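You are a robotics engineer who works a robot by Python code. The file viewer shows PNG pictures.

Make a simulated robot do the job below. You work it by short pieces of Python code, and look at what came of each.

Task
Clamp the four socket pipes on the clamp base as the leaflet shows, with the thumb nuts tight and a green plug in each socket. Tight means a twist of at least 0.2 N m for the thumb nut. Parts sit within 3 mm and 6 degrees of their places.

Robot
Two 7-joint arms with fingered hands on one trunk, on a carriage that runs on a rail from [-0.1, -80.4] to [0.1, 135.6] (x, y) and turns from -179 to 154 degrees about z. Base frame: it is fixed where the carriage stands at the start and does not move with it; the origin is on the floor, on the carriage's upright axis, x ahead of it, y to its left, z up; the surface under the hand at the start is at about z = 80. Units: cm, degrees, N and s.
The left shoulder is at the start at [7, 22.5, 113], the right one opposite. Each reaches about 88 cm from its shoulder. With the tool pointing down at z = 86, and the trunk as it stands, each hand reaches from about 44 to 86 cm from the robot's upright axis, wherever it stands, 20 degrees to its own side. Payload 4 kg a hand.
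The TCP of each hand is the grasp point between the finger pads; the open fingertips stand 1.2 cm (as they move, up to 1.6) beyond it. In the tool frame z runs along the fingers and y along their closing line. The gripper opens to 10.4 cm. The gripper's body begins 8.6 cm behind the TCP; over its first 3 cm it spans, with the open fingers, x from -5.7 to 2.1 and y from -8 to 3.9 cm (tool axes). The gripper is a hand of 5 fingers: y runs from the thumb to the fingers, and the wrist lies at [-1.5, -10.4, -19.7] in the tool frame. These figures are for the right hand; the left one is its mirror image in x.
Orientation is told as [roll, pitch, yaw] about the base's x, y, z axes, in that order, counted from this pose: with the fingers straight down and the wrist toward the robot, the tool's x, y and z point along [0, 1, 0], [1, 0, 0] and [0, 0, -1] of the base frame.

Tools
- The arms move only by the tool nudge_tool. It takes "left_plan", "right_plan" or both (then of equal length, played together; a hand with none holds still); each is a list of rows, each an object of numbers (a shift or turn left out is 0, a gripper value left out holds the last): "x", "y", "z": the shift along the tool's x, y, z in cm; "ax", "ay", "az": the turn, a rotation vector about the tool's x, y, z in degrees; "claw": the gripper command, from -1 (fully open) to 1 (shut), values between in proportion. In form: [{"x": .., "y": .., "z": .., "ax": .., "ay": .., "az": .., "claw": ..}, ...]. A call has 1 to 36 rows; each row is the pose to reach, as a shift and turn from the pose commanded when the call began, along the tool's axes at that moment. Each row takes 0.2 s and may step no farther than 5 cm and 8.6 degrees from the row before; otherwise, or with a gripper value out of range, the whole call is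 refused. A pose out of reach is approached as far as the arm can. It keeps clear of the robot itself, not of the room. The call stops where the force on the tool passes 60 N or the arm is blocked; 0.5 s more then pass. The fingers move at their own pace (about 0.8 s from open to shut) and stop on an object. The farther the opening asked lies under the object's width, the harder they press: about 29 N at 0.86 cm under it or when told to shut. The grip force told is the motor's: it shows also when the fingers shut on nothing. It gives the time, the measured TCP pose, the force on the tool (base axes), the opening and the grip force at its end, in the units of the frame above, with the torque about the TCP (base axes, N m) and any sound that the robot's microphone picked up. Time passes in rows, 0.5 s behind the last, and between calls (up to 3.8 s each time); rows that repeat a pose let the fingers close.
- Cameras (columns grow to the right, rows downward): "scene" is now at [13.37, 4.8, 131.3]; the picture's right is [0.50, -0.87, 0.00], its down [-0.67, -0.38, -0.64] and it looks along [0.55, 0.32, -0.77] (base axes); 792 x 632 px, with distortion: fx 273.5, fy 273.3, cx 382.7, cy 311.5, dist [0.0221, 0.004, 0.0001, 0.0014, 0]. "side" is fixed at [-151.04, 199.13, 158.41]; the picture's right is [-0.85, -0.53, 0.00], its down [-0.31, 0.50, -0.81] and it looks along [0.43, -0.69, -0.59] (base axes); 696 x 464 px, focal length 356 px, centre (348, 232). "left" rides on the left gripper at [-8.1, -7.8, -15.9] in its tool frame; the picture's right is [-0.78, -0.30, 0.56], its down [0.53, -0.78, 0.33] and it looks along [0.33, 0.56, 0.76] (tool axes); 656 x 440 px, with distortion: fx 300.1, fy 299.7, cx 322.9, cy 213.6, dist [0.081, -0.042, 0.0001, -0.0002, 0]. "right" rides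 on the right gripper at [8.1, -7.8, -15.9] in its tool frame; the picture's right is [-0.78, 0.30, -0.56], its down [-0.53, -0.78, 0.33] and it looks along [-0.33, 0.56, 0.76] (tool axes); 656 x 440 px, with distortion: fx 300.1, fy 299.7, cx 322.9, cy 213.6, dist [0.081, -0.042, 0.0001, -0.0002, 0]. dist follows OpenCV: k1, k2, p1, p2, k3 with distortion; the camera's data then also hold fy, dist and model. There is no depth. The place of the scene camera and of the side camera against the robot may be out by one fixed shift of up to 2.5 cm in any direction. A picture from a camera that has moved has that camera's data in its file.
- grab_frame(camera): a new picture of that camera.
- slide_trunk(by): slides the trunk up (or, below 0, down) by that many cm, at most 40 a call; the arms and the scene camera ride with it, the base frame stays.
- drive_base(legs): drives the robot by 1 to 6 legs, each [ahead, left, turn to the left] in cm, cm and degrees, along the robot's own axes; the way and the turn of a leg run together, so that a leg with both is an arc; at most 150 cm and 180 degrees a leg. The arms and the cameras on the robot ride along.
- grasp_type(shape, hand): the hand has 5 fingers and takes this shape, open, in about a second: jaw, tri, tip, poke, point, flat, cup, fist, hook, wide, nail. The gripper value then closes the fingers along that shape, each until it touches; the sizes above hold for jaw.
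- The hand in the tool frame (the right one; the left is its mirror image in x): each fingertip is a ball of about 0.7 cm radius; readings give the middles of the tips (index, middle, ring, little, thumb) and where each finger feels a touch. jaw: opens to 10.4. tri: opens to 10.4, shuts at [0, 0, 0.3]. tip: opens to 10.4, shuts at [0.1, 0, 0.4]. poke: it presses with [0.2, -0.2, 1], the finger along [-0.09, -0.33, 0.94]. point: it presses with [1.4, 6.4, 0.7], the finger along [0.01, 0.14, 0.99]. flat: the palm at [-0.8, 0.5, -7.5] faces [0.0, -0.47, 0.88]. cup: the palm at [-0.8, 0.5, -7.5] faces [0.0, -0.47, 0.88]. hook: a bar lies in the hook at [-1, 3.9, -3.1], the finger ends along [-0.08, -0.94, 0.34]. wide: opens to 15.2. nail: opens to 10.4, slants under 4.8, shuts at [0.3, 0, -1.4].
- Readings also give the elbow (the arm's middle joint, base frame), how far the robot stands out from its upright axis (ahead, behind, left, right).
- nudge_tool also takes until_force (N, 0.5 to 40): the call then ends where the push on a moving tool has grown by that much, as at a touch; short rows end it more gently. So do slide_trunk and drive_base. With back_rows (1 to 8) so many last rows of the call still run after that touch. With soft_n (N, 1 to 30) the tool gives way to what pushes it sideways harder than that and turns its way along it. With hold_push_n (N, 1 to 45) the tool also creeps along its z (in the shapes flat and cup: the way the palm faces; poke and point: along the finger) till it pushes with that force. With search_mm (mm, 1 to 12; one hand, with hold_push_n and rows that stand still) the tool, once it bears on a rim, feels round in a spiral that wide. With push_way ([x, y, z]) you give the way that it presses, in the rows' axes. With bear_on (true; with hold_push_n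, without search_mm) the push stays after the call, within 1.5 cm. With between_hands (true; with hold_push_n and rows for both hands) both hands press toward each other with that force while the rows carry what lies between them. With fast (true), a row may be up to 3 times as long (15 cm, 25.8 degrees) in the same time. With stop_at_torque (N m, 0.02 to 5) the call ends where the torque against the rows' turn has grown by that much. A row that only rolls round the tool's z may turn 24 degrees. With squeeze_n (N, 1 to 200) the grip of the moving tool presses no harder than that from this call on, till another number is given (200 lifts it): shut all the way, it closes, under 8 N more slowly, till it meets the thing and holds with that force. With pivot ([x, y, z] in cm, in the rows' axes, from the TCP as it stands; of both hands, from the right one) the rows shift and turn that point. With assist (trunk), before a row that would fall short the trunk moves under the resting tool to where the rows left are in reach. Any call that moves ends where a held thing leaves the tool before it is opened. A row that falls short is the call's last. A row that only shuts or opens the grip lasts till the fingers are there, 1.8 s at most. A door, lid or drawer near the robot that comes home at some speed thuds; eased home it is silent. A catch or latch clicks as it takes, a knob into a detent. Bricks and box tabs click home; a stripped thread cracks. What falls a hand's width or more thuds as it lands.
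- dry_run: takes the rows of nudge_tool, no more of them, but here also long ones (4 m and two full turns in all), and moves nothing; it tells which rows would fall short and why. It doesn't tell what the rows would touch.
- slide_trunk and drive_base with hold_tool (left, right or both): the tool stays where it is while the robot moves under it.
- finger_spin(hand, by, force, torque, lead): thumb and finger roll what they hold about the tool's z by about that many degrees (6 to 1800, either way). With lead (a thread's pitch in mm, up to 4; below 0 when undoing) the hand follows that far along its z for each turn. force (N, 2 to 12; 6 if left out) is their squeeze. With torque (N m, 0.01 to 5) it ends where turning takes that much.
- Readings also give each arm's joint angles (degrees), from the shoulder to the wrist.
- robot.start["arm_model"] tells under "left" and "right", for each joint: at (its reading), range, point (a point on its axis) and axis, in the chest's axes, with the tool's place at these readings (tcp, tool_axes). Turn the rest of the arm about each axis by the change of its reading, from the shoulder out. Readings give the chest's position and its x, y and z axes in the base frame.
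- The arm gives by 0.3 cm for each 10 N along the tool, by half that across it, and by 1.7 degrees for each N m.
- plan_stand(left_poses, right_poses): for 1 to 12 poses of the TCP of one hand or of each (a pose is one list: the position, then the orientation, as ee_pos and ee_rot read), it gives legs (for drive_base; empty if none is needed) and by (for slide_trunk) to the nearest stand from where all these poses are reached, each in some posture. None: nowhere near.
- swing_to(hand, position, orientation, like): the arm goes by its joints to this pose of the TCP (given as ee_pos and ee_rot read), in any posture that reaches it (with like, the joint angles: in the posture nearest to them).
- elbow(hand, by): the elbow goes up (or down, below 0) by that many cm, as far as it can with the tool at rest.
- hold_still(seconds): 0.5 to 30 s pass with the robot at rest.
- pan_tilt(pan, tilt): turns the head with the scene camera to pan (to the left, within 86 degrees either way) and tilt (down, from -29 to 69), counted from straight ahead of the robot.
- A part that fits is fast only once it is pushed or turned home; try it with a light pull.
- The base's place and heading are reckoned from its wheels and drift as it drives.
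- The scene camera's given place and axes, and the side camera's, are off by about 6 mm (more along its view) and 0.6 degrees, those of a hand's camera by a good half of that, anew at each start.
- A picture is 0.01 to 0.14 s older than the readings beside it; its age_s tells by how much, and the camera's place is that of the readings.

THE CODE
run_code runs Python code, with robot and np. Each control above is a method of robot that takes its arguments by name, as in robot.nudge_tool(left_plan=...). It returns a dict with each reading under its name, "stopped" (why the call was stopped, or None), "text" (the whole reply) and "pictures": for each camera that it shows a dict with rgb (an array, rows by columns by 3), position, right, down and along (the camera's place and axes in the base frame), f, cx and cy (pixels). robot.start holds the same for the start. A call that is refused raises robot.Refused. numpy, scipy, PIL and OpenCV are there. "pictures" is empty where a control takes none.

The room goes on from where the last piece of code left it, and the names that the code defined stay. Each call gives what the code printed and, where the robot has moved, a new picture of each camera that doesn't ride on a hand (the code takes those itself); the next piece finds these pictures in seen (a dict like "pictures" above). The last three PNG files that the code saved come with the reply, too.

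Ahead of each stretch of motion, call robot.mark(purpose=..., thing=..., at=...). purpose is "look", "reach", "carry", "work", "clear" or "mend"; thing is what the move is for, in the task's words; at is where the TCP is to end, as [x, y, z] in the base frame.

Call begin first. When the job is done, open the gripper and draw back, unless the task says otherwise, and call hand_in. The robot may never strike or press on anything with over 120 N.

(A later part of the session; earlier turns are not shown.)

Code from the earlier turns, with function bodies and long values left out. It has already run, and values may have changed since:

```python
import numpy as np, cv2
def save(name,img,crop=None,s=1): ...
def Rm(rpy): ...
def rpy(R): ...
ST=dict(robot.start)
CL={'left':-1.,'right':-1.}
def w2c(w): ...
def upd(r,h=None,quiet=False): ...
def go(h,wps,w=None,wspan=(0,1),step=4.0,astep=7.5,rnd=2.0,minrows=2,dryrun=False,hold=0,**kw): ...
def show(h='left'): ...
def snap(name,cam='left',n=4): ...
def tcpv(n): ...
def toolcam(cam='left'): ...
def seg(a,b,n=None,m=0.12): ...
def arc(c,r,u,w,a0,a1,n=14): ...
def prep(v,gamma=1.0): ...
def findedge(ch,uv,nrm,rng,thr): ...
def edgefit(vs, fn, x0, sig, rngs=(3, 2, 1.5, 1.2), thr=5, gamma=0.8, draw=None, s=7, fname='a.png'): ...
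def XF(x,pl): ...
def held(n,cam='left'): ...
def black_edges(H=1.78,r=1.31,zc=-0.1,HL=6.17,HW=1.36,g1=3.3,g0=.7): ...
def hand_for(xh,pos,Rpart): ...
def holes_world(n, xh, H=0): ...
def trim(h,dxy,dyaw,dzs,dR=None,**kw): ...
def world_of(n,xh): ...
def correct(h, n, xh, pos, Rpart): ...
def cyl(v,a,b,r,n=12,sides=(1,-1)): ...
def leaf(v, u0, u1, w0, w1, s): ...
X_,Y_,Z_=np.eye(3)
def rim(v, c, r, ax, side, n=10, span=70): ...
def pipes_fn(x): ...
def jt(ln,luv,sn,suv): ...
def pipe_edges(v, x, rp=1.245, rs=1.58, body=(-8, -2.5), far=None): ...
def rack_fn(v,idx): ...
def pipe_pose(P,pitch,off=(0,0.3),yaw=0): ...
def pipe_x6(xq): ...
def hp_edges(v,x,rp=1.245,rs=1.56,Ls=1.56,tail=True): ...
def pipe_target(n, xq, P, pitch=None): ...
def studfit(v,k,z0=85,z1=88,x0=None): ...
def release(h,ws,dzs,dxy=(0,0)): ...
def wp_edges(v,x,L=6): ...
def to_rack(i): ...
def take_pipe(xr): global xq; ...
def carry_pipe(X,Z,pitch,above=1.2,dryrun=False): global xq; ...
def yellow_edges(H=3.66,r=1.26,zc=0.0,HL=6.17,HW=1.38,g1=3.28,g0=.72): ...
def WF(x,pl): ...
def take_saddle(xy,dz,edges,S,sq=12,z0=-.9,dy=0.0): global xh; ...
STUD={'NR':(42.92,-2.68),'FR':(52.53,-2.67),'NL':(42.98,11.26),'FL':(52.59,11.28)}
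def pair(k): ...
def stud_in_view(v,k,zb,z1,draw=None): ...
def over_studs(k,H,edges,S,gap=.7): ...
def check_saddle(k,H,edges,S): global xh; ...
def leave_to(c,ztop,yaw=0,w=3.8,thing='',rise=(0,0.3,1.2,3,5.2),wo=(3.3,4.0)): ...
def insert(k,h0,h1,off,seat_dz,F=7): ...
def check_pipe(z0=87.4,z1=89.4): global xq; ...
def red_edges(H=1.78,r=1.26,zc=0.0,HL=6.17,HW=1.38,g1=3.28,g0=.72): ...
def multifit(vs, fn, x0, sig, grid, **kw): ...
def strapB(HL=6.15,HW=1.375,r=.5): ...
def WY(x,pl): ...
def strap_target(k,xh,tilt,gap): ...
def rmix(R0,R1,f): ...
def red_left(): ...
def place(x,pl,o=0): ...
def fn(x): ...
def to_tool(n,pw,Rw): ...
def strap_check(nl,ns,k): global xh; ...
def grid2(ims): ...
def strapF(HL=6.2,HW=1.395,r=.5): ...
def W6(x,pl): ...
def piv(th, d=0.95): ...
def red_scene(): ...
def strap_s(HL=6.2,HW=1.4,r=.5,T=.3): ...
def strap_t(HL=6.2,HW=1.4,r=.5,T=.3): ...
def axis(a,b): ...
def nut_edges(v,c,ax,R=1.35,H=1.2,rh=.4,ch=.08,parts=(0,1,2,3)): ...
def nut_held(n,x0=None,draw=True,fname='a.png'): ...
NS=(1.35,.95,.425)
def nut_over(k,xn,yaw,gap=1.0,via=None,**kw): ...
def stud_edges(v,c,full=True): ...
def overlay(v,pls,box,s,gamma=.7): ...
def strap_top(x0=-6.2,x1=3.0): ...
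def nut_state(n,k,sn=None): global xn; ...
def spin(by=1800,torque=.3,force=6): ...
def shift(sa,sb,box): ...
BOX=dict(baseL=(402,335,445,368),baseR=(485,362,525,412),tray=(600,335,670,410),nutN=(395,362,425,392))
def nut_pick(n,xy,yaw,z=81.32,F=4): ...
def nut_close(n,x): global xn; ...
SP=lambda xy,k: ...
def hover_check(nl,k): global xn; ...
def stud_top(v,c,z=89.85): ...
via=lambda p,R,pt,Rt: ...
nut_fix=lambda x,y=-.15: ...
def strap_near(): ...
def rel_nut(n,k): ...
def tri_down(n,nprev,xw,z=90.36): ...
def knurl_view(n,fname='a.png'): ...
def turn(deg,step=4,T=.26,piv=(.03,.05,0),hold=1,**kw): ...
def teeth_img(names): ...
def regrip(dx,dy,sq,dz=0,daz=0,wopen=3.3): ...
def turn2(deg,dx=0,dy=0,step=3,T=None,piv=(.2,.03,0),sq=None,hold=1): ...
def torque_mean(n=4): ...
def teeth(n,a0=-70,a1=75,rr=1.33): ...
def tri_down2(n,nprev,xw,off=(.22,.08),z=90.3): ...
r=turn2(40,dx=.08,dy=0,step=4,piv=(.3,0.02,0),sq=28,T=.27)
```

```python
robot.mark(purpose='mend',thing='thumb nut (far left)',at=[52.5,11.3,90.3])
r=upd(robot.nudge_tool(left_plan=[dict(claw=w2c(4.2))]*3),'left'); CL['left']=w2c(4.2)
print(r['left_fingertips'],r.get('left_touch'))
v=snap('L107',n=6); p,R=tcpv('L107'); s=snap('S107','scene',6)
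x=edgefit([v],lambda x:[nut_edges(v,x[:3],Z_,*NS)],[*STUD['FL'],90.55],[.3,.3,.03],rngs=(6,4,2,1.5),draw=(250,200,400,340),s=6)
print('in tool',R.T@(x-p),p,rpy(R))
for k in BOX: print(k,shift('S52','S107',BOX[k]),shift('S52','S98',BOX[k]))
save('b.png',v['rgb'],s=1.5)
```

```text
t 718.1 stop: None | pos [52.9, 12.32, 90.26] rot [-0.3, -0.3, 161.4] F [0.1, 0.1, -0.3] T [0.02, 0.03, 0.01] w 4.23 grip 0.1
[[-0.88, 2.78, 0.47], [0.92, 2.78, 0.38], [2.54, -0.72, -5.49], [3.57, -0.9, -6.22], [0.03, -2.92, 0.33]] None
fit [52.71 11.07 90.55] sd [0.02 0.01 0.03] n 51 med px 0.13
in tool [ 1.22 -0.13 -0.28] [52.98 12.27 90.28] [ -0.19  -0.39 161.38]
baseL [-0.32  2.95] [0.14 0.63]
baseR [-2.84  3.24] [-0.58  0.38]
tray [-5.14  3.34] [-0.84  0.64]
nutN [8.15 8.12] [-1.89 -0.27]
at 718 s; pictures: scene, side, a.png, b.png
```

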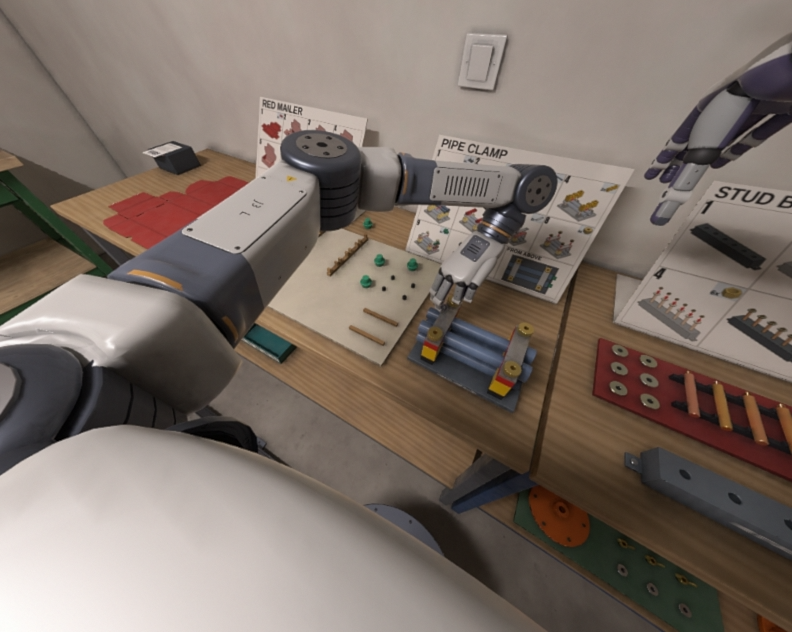

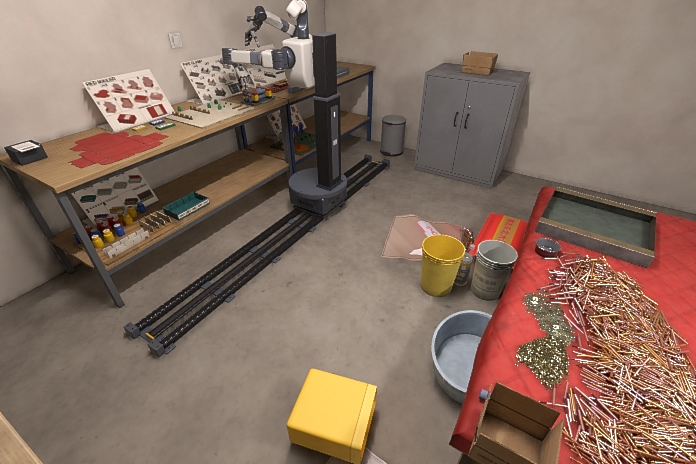

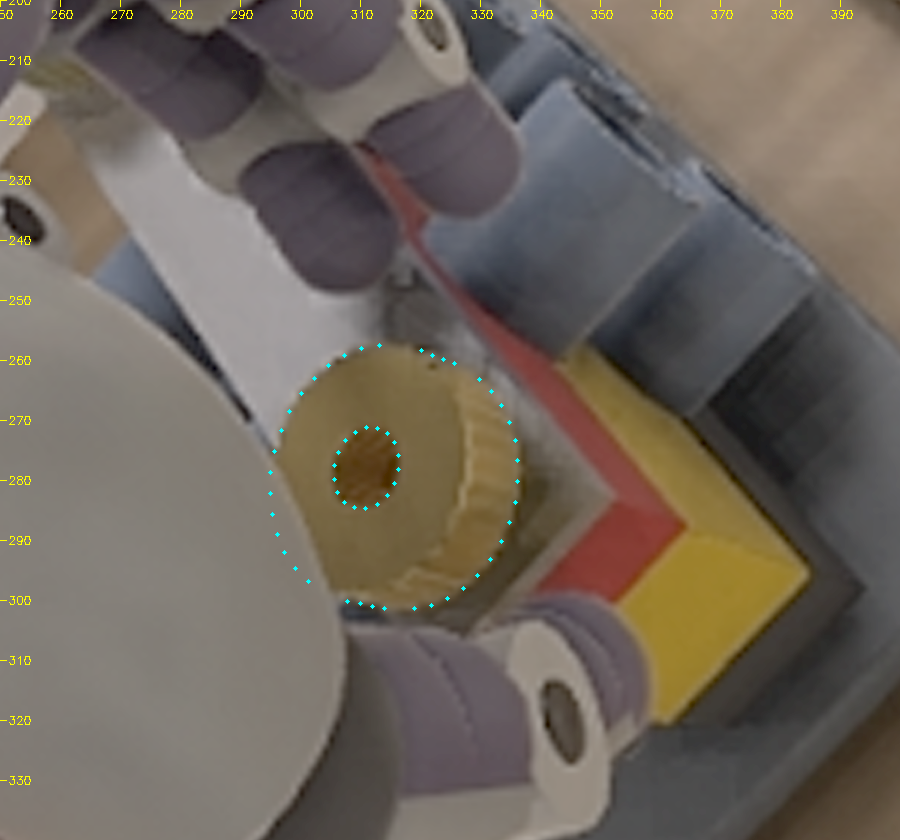

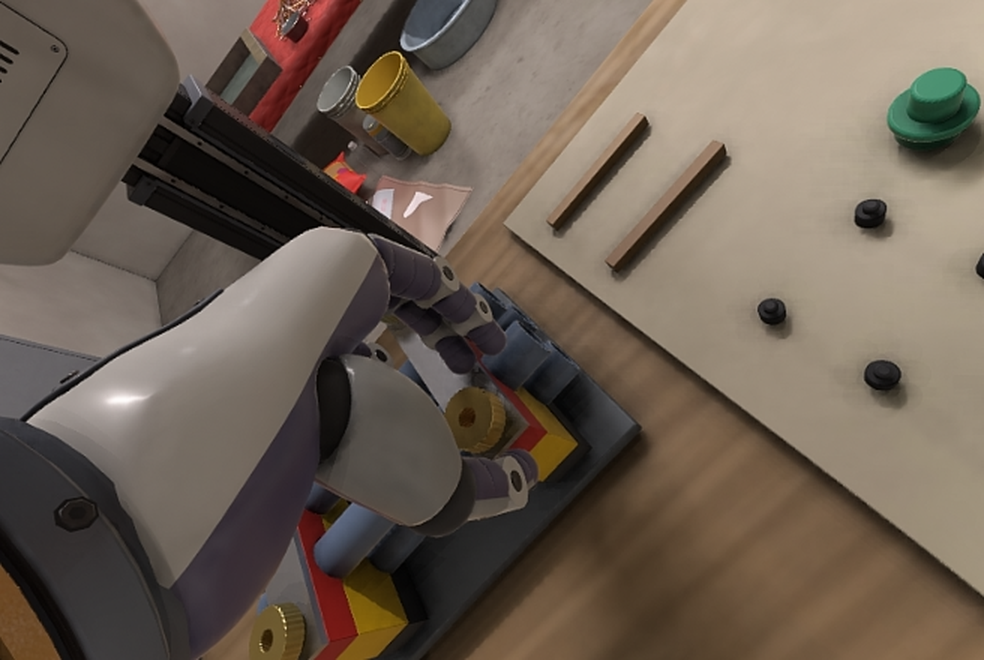

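```python
Rt=Rm([0,0,-55]); tgt=np.r_[STUD['FL'],92.3]-Rt@[.17,.05,0]
r=go('left',[[52.85,12.0,92.3,0,0,-190],[52.6,11.6,92.6,0,0,-125],[*tgt,0,0,-55]],hold=1,rnd=.8,astep=8)
v=snap('L108',n=6); p,R=tcpv('L108'); print(p,rpy(R))
x=edgefit([v],lambda x:[nut_edges(v,x[:3],Z_,*NS)],[*STUD['FL'],90.55],[.3,.3,.03],rngs=(6,4,2,1.5),draw=(250,200,400,340),s=6)
print('in tool',R.T@(x-p)); print(r['left_fingertips'])
```

```text
t 722.8 stop: None | pos [52.44, 10.61, 92.4] rot [-0.1, -0.6, -55.3] F [-0.6, -0.7, 0.4] T [-0.03, -0.02, 0.01] w 4.23 grip 0.0
[52.3  10.49 92.37] [ -0.05  -0.47 -55.18]
fit [52.68 11.12 90.54] sd [0.02 0.01 0.03] n 55 med px 0.22
in tool [ 0.68 -0.32  1.83]
[[-0.88, 2.78, 0.47], [0.92, 2.78, 0.38], [2.54, -0.72, -5.49], [3.57, -0.9, -6.22], [0.03, -2.92, 0.33]]
at 723 s; pictures: scene, side, a.png
```

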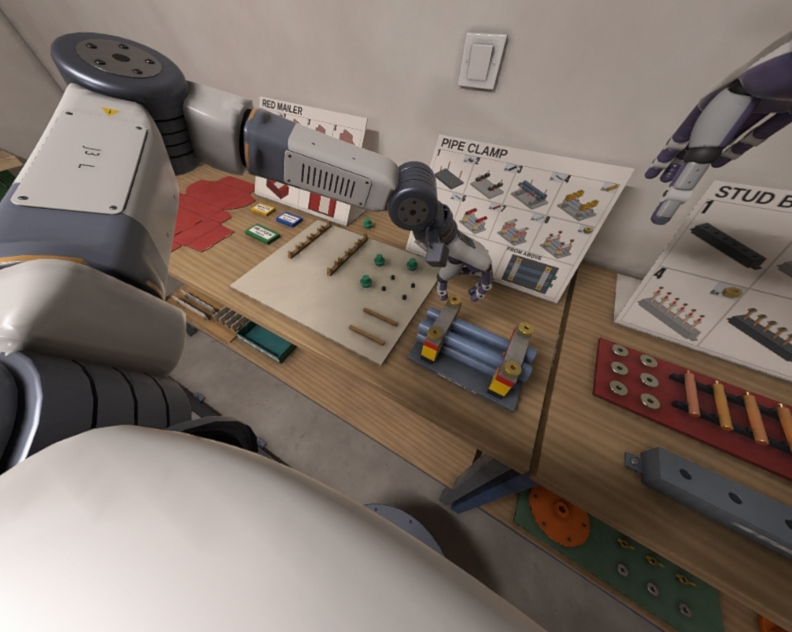

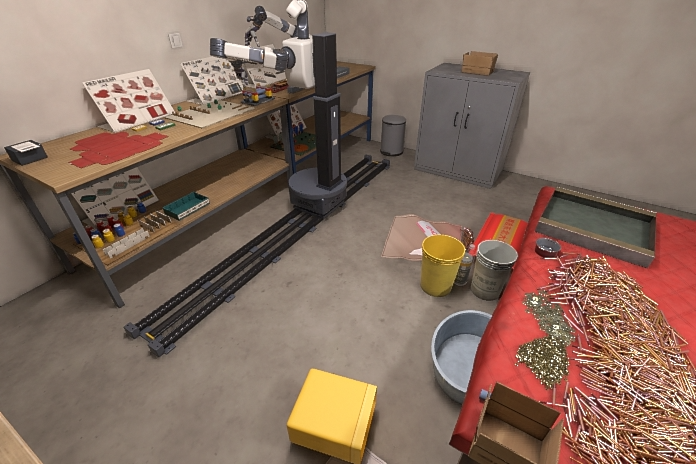

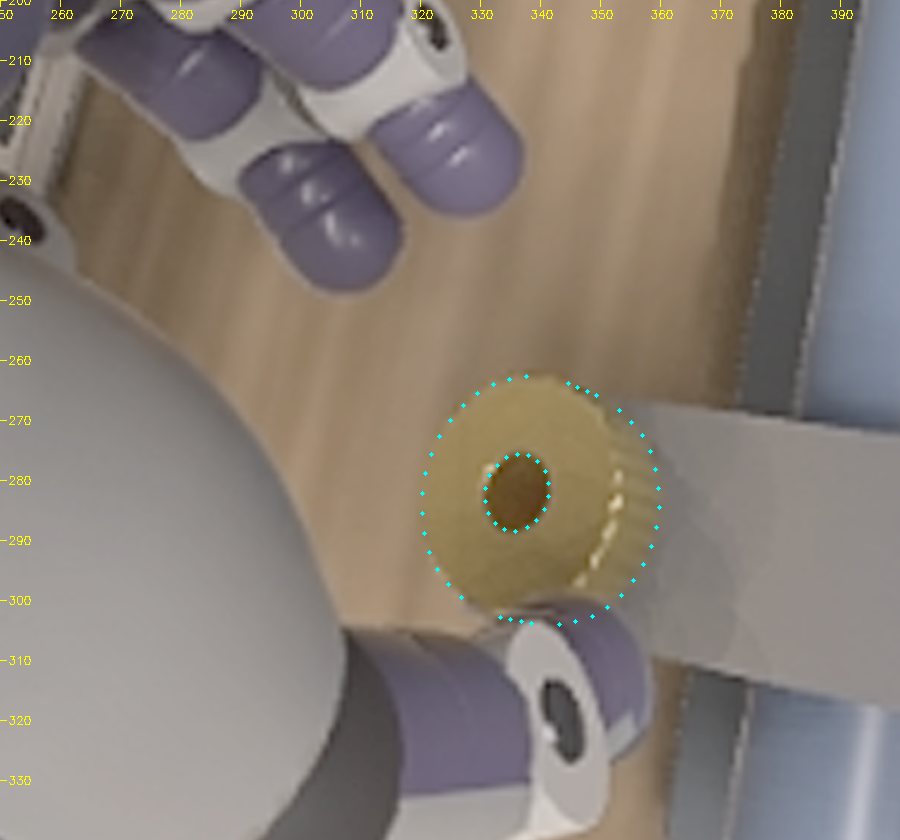

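```python
robot.mark(purpose='reach',thing='thumb nut (far left)',at=[52.55,11.1,90.25])
r,xt=tri_down2('L109','L108',x,off=(.17,.06),z=90.25)
show()
```

```text
t 724.1 stop: None | pos [52.49, 11.02, 90.09] rot [-0.1, -0.5, -55.3] F [0.5, 1.3, 1.1] T [-0.03, -0.03, -0.01] w 4.23 grip 0.0
None
fit [52.85 11.05 90.56] sd [0.03 0.01 0.03] n 50 med px 0.15
nut in tool [ 0.27  0.23 -0.3 ]
settled [52.5  11.08 90.26] [ -0.1   -0.5  -55.16]
at 724 s; pictures: scene, side, a.png
```

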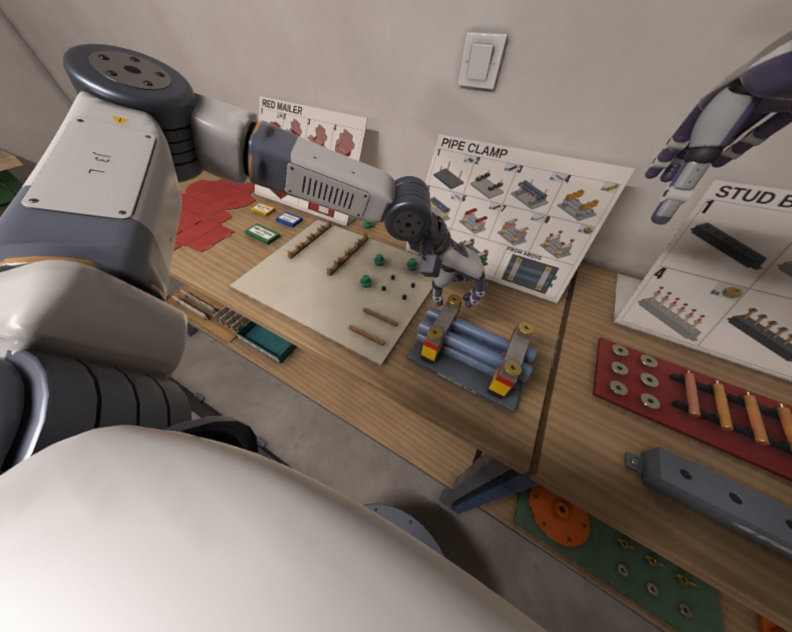

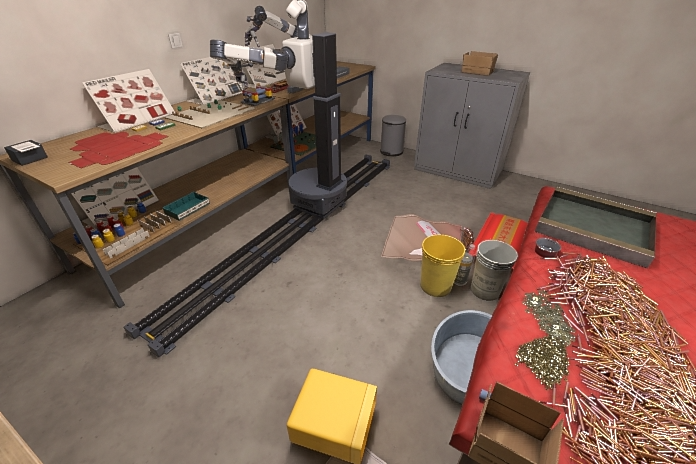

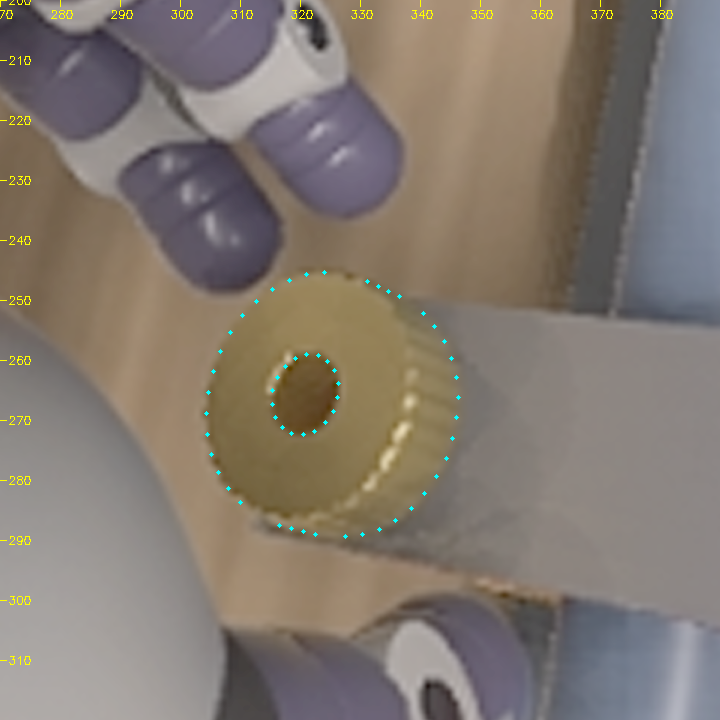

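```python
robot.mark(purpose='work',thing='thumb nut (far left)',at=[52.55,11.1,90.2])
def close_turn(dx,dy,sq,deg,piv=(.2,.08,0),step=4,nclose=5,T=None):
    # shift and shut, then turn about the nut, in one go
    rows=[dict(x=dx,y=dy,claw=w2c(3.4))]+[dict(x=dx,y=dy,claw=1)]*nclose
    n=int(round(deg/step)); rows+=[dict(x=dx,y=dy,az=deg*(i+1)/n,claw=1) for i in range(n)]; rows+=[rows[-1]]
    kw={} if T is None else dict(stop_at_torque=T)
    r=upd(robot.nudge_tool(left_plan=rows,squeeze_n=sq,pivot=list(piv),**kw),'left'); CL['left']=1
    print('tips',[r['left_fingertips'][i] for i in(0,1,4)],'touch',[r['left_touch'][i] for i in (0,1,4)] if r.get('left_touch') else None); return r
r=close_turn(.08,.1,22,16)
xt=knurl_view('L110','a.png')
```

```text
t 727.6 stop: None | pos [52.71, 11.27, 90.14] rot [0.4, -0.6, -71.3] F [1.8, 0.0, -0.7] T [-0.04, -0.04, 0.12] w 1.37 grip 22.6
tips [[-0.7, 1.42, 0.38], [1.01, 1.16, 0.27], [-0.43, -1.35, 0.3]] touch [[-0.82, 1.21, 0.38], [0.93, 0.98, 0.32], [-0.45, -1.15, 0.24]]
fit [52.78 11.1  90.55] sd [0.02 0.01 0.03] n 30 med px 0.13
nut [52.78 11.1  90.55] in tool [ 0.05  0.17 -0.3 ] yaw [  0.29  -0.77 -71.28]
at 728 s; pictures: scene, side, a.png
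```

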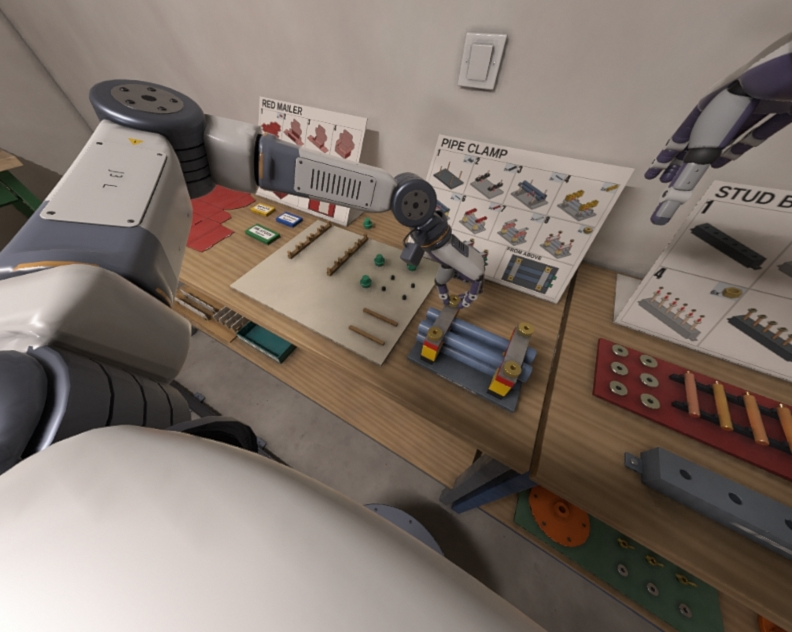

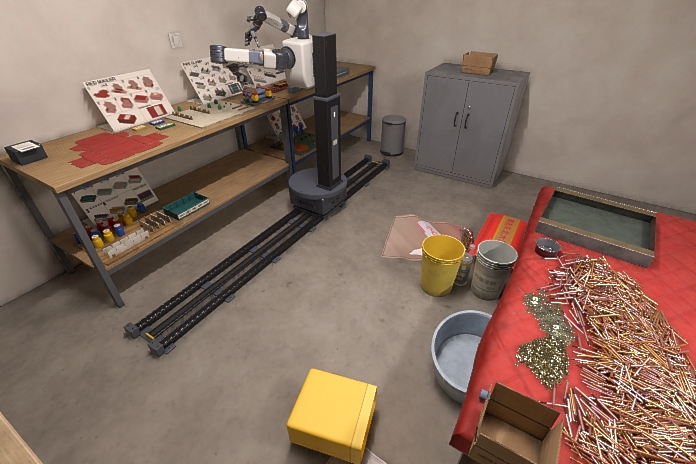

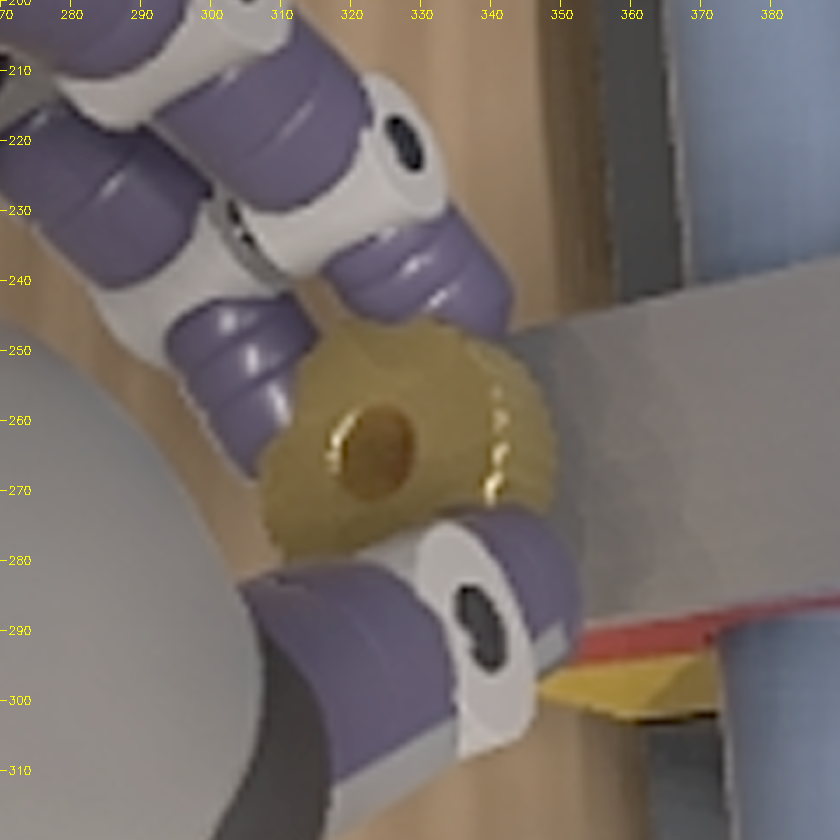

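```python
teeth_img(['L104','L105','L107','L108','L109','L110'])
```

```text
fit [ 0.06 -0.05 -0.27] sd [0.01 0.01 0.02] n 34 med px 0.18
L104 teeth 32 1289
fit [ 0.39 -0.03 -0.27] sd [0.01 0.01 0.02] n 34 med px 0.14
L105 teeth 33 1553
fit [-0.13  0.3  -0.27] sd [0.02 0.02 0.02] n 16 med px 0.41
L107 teeth 24 371
fit [-0.5   0.33 -0.27] sd [0.05 0.03 0.02] n 7 med px 0.23
L108 teeth 36 111
fit [ 0.28  0.25 -0.27] sd [0.01 0.01 0.02] n 32 med px 0.13
L109 teeth 31 787
fit [ 0.06  0.19 -0.27] sd [0.01 0.01 0.02] n 30 med px 0.13
L110 teeth 38 338
at 728 s; pictures: a.png
```

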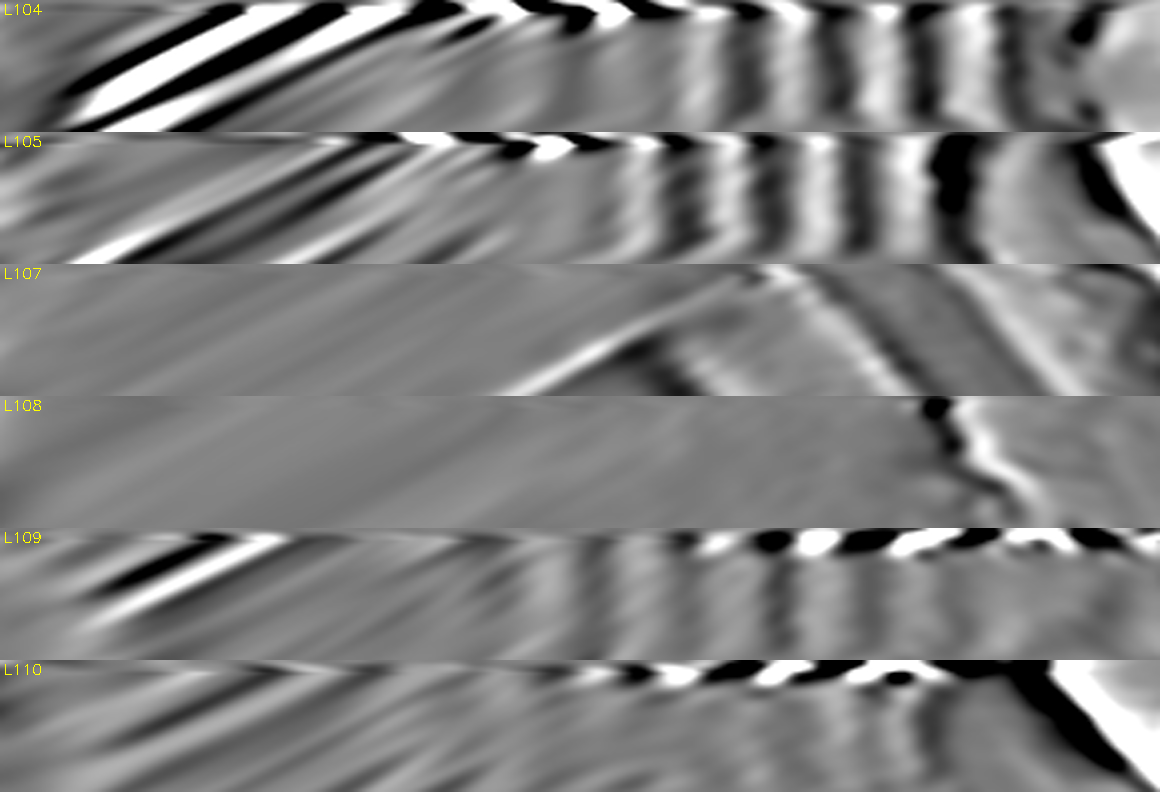

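```python
r=regrip(-.17,.14,21,wopen=3.2)
xt=knurl_view('L111','a.png')
```

```text
t 731.4 stop: None | pos [52.47, 11.06, 90.25] rot [0.2, -0.6, -71.5] F [-2.6, 1.1, 1.0] T [-0.03, 0.02, -0.05] w 1.65 grip 20.9
tips [[-0.7, 1.42, 0.38], [0.75, 1.74, 0.37], [-0.06, -1.72, 0.34]] touch [[-0.48, 1.13, 0.45], [0.73, 1.2, 0.31], [0.09, -1.26, 0.32]]
fit [52.87 11.18 90.56] sd [0.02 0.01 0.03] n 34 med px 0.17
nut [52.87 11.18 90.56] in tool [ 0.36  0.11 -0.15] yaw [  0.3   -0.65 -71.45]
at 731 s; pictures: scene, side, a.png
```

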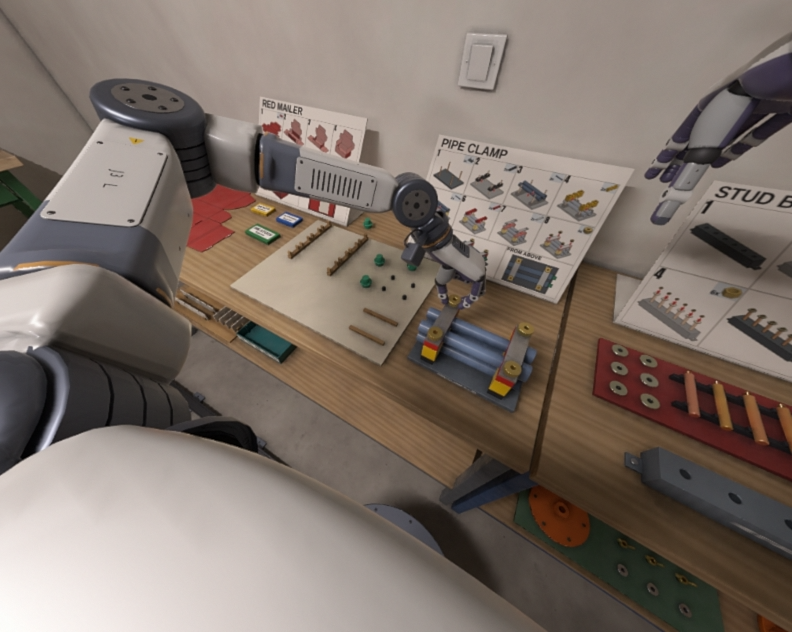

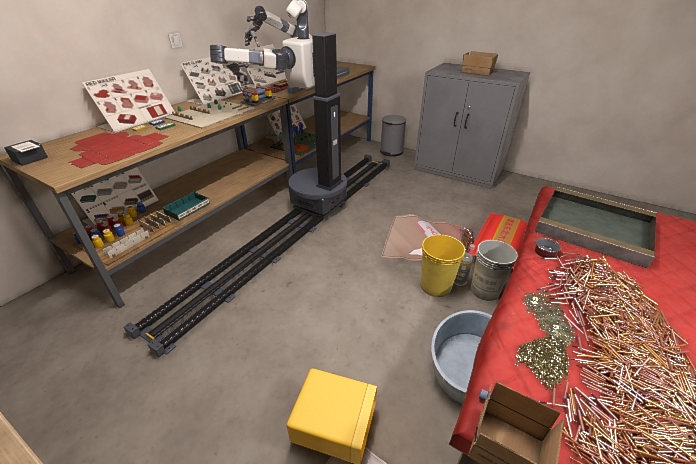

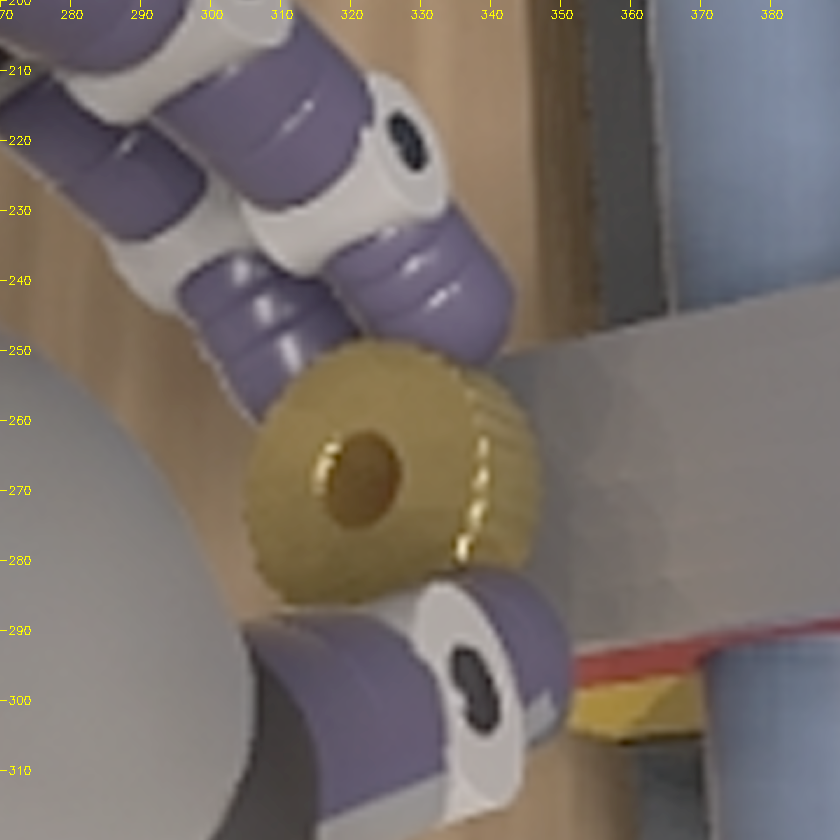

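```python
r=turn2(16,dx=.03,dy=0,step=4,piv=(.27,0.05,0),sq=24)
xt=knurl_view('L112','a.png')
```

```text
t 732.7 stop: None | pos [52.59, 11.19, 90.19] rot [0.2, -0.6, -87.0] F [-0.6, 2.2, 0.3] T [0.02, -0.01, 0.13] w 1.57 grip 23.7
tips [[-1.0, 1.49, 0.43], [1.17, 1.54, 0.44], [-0.46, -1.58, 0.28]] touch [[-0.78, 1.0, 0.31], [0.89, 1.17, 0.37], [-0.23, -1.14, 0.34]] []
fit [52.67 11.25 90.56] sd [0.02 0.02 0.03] n 33 med px 0.11
nut [52.67 11.25 90.56] in tool [ 0.18  0.02 -0.42] yaw [  0.34  -0.63 -87.14]
at 733 s; pictures: scene, side, a.png
```

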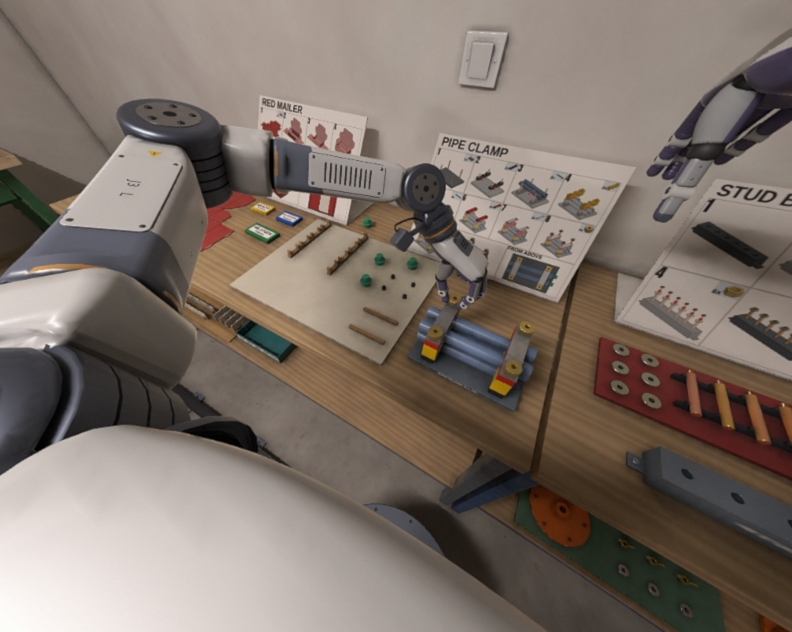

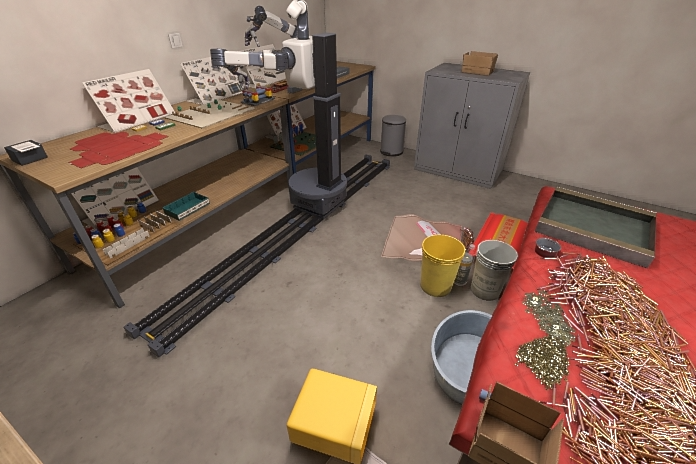

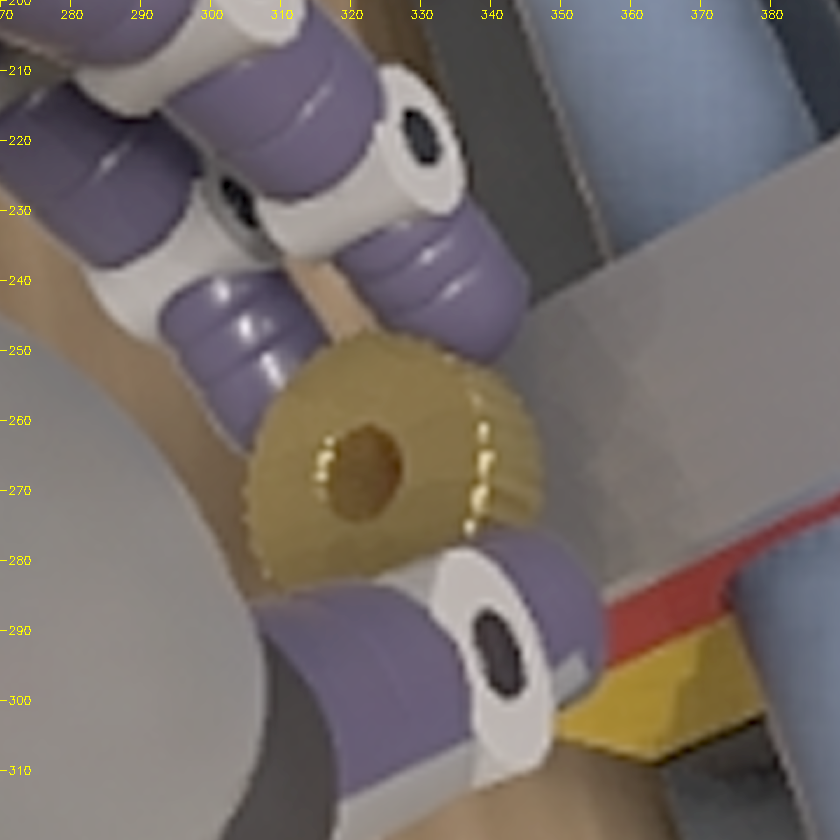

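```python
r=turn2(9,dx=.05,dy=0,step=3,piv=(.22,0.05,0))
xt=knurl_view('L113','a.png')
```

```text
t 733.6 stop: None | pos [52.4, 11.24, 90.19] rot [0.3, -0.7, -95.8] F [-3.5, 1.4, 0.6] T [0.0, -0.02, 0.19] w 1.6 grip 23.8
tips [[-1.01, 1.31, 0.21], [1.13, 1.55, 0.41], [-0.51, -1.49, 0.33]] touch [[-0.59, 0.97, 0.31], [0.76, 1.29, 0.45], [-0.23, -1.2, 0.26]] []
fit [52.7  11.14 90.55] sd [0.02 0.02 0.03] n 30 med px 0.09
nut [52.7  11.14 90.55] in tool [ 0.32  0.11 -0.3 ] yaw [  0.33  -0.72 -95.76]
at 734 s; pictures: scene, side, a.png
```

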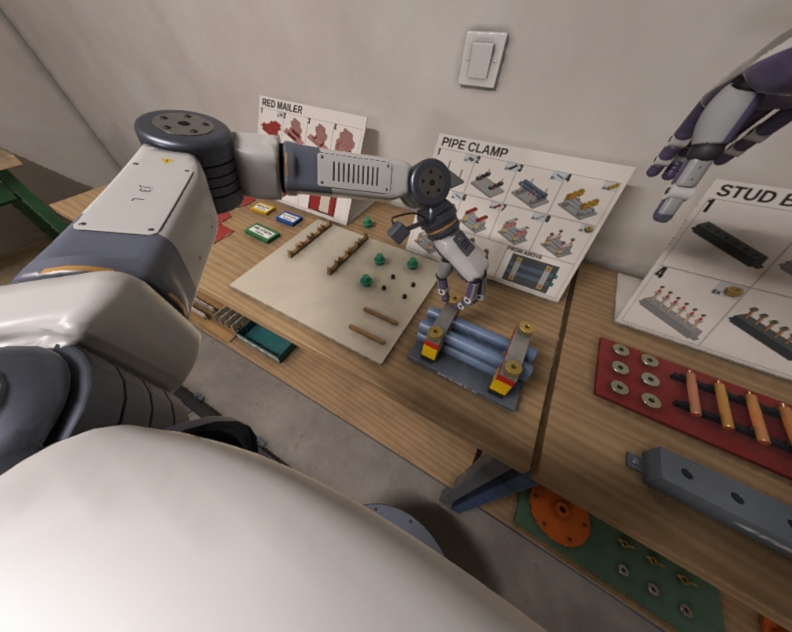

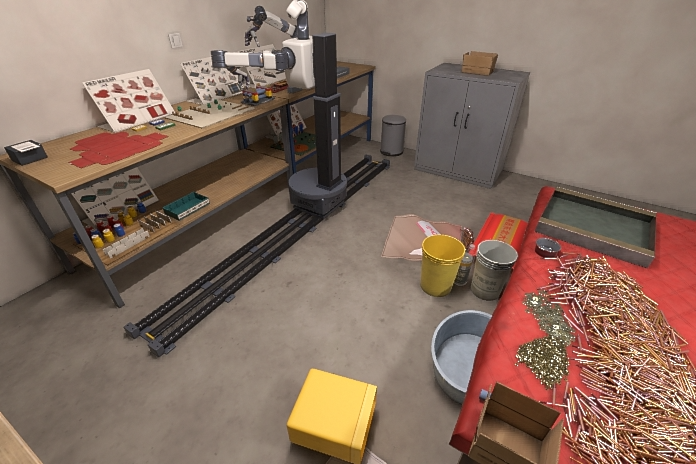

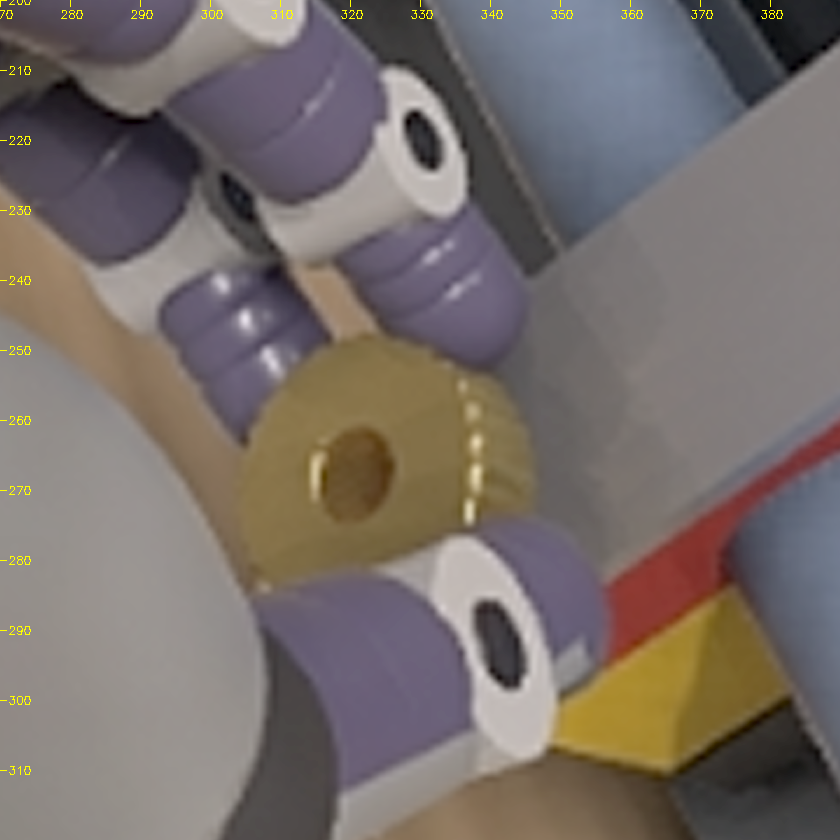

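```python
r=turn2(9,dx=.15,dy=0,step=3,piv=(.28,0.08,0),sq=26)
xt=knurl_view('L114','a.png')
```

```text
t 734.9 stop: None | pos [52.11, 11.37, 90.2] rot [0.2, -0.4, -105.3] F [-11.9, 5.4, 0.5] T [-0.02, 0.0, 0.16] w 1.57 grip 26.0
tips [[-0.83, 1.07, 0.26], [0.87, 1.73, 0.41], [-0.43, -1.42, 0.23]] touch [[-0.53, 0.76, 0.29], [0.81, 1.29, 0.41], [-0.06, -1.09, 0.2]] []
fit [51.94 11.46 90.55] sd [0.02 0.03 0.03] n 17 med px 0.27
nut [51.94 11.46 90.55] in tool [-0.25 -0.08 -0.41] yaw [   0.21   -0.43 -105.29]
at 735 s; pictures: scene, side, a.png
```

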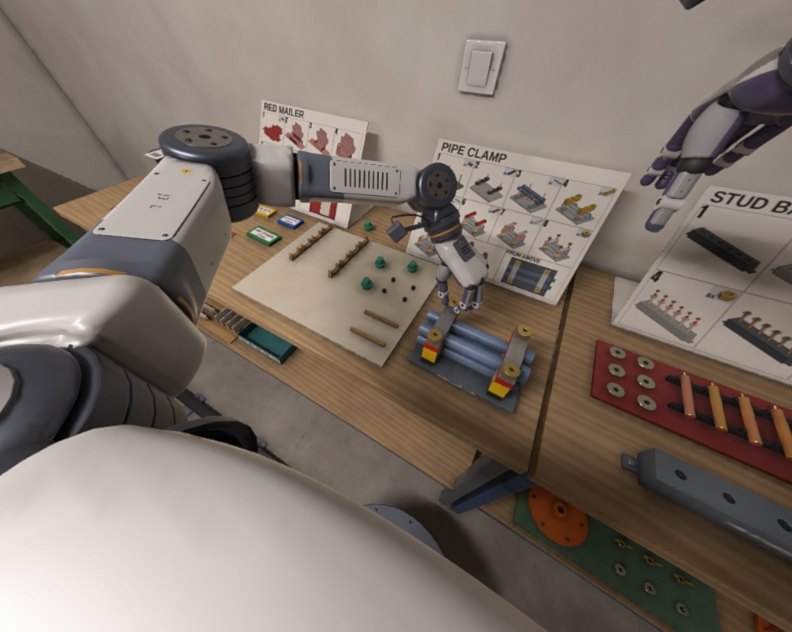

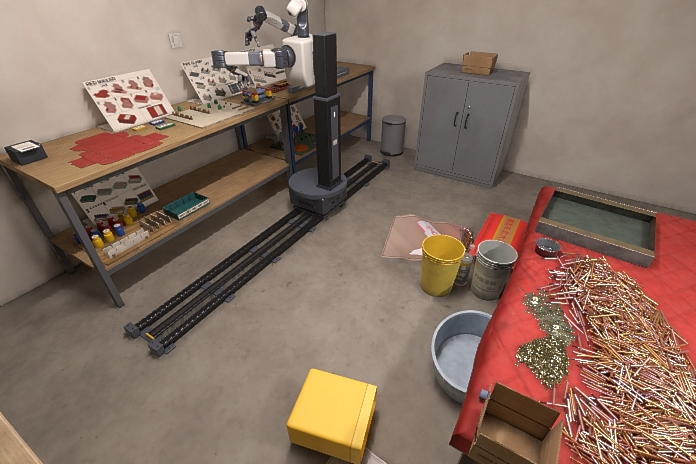

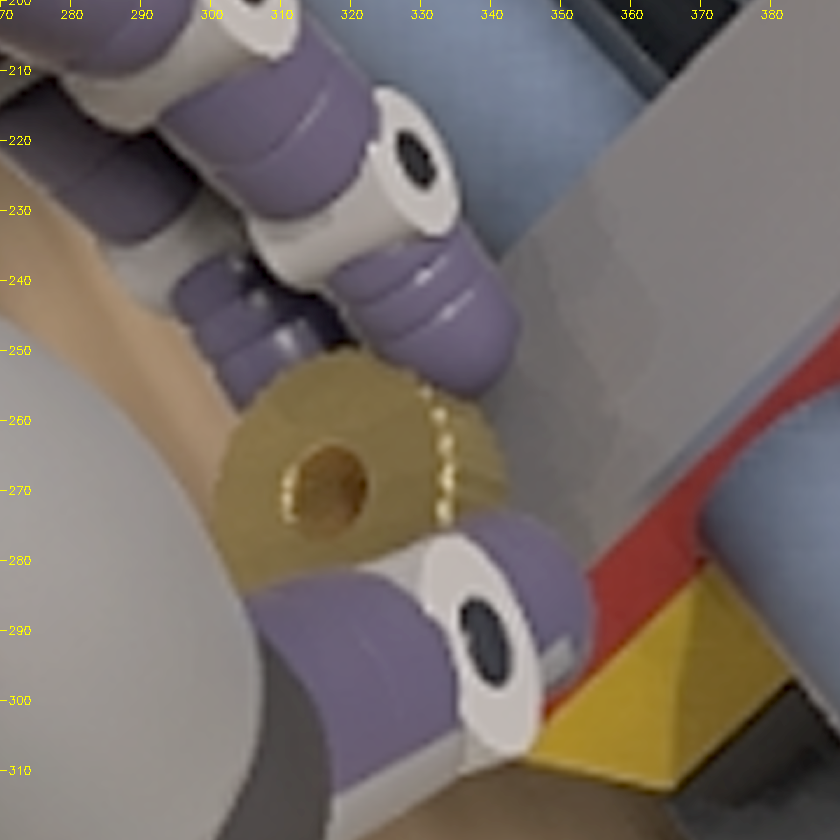

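```python
robot.mark(purpose='mend',thing='thumb nut (far left)',at=[52.5,11.2,90.2])
r=upd(robot.nudge_tool(left_plan=[dict(claw=w2c(3.6))]*2),'left'); CL['left']=w2c(3.6)
print(r['text'])
v=snap('L115',n=6); p,R=tcpv('L115'); s=snap('S115','scene',6)
x=edgefit([v],lambda x:[nut_edges(v,x[:3],Z_,*NS)],[52.7,11.15,90.55],[.3,.3,.03],rngs=(6,4,2,1.5),draw=(250,200,400,340),s=6)
print('in tool',R.T@(x-p),p,rpy(R))
```

```text
t 737.0 stop: None | pos [52.38, 11.16, 89.98] rot [0.1, -0.5, -105.4] F [-0.6, 0.5, -0.2] T [0.05, 0.0, -0.01] w 3.75 grip 0.1
clock: 737.0
left_ee_pos: [52.38, 11.16, 89.98]
left_ee_rot: [0.1, -0.5, -105.4]
left_wrist_force: [-0.6, 0.5, -0.2]
left_mean force: [-4.87, 0.76, 0.28]
left_ft_torque: [0.05, 0.0, -0.01]
left_width: 3.75
left_grip_force: 0.1
left_shape: tri
left_fingertips: [[-0.89, 2.48, 0.33], [0.89, 2.58, 0.43], [2.46, -0.79, -5.57], [3.59, -0.79, -6.27], [-0.01, -2.57, 0.31]]
left_joint angles: [90.8, 40.7, -101.2, 89.0, 126.3, -61.8, -69.5]
left_elbow: [34.3, 43.51, 115.41]
right_ee_pos: [57.44, -7.25, 114.98]
right_ee_rot: [0.0, 0.0, 0.0]
right_wrist_force: [0.6, 0.3, 0.6]
right_mean force: [-0.22, 0.14, -0.13]
right_ft_torque: [0.02, 0.0, -0.02]
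right_width: 10.34
right_grip_force: 0.1
right_shape: jaw
right_fingertips: [[0.63, 5.79, 0.28], [-1.01, 5.84, 0.38], [-2.85, 5.98, -0.04], [-4.32, 5.67, -1.86], [0.04, -5.83, 0.24]]
right_joint angles: [98.2, 26.7, -66.9, 97.8, -114.6, 101.6, -116.7]
right_elbow: [37.63, -36.08, 120.48]
left joints allow a turn about the tool's z of: [130.0, -40.0]
trunk travel left (down, up): [-65.0, 29.0]
robot x, y, heading: [0.2, -0.1, 0.1]
stands out: [65.1, 22.8, 157.6, 102.4]
chest position: [0.13, -0.1, 115.48]
chest axes: [[1.0, 0.0, -0.0003], [0.0, 1.0, -0.0001], [0.0003, 0.0001, 1.0]]
head pan, tilt: [29.9, 50.3]
fit [52.86 11.07 90.55] sd [0.01 0.02 0.03] n 57 med px 0.12
in tool [ 0.55  0.04 -0.45] [52.34 11.25 90.1 ] [   0.16   -0.49 -105.44]
at 737 s; pictures: scene, side, a.png
```

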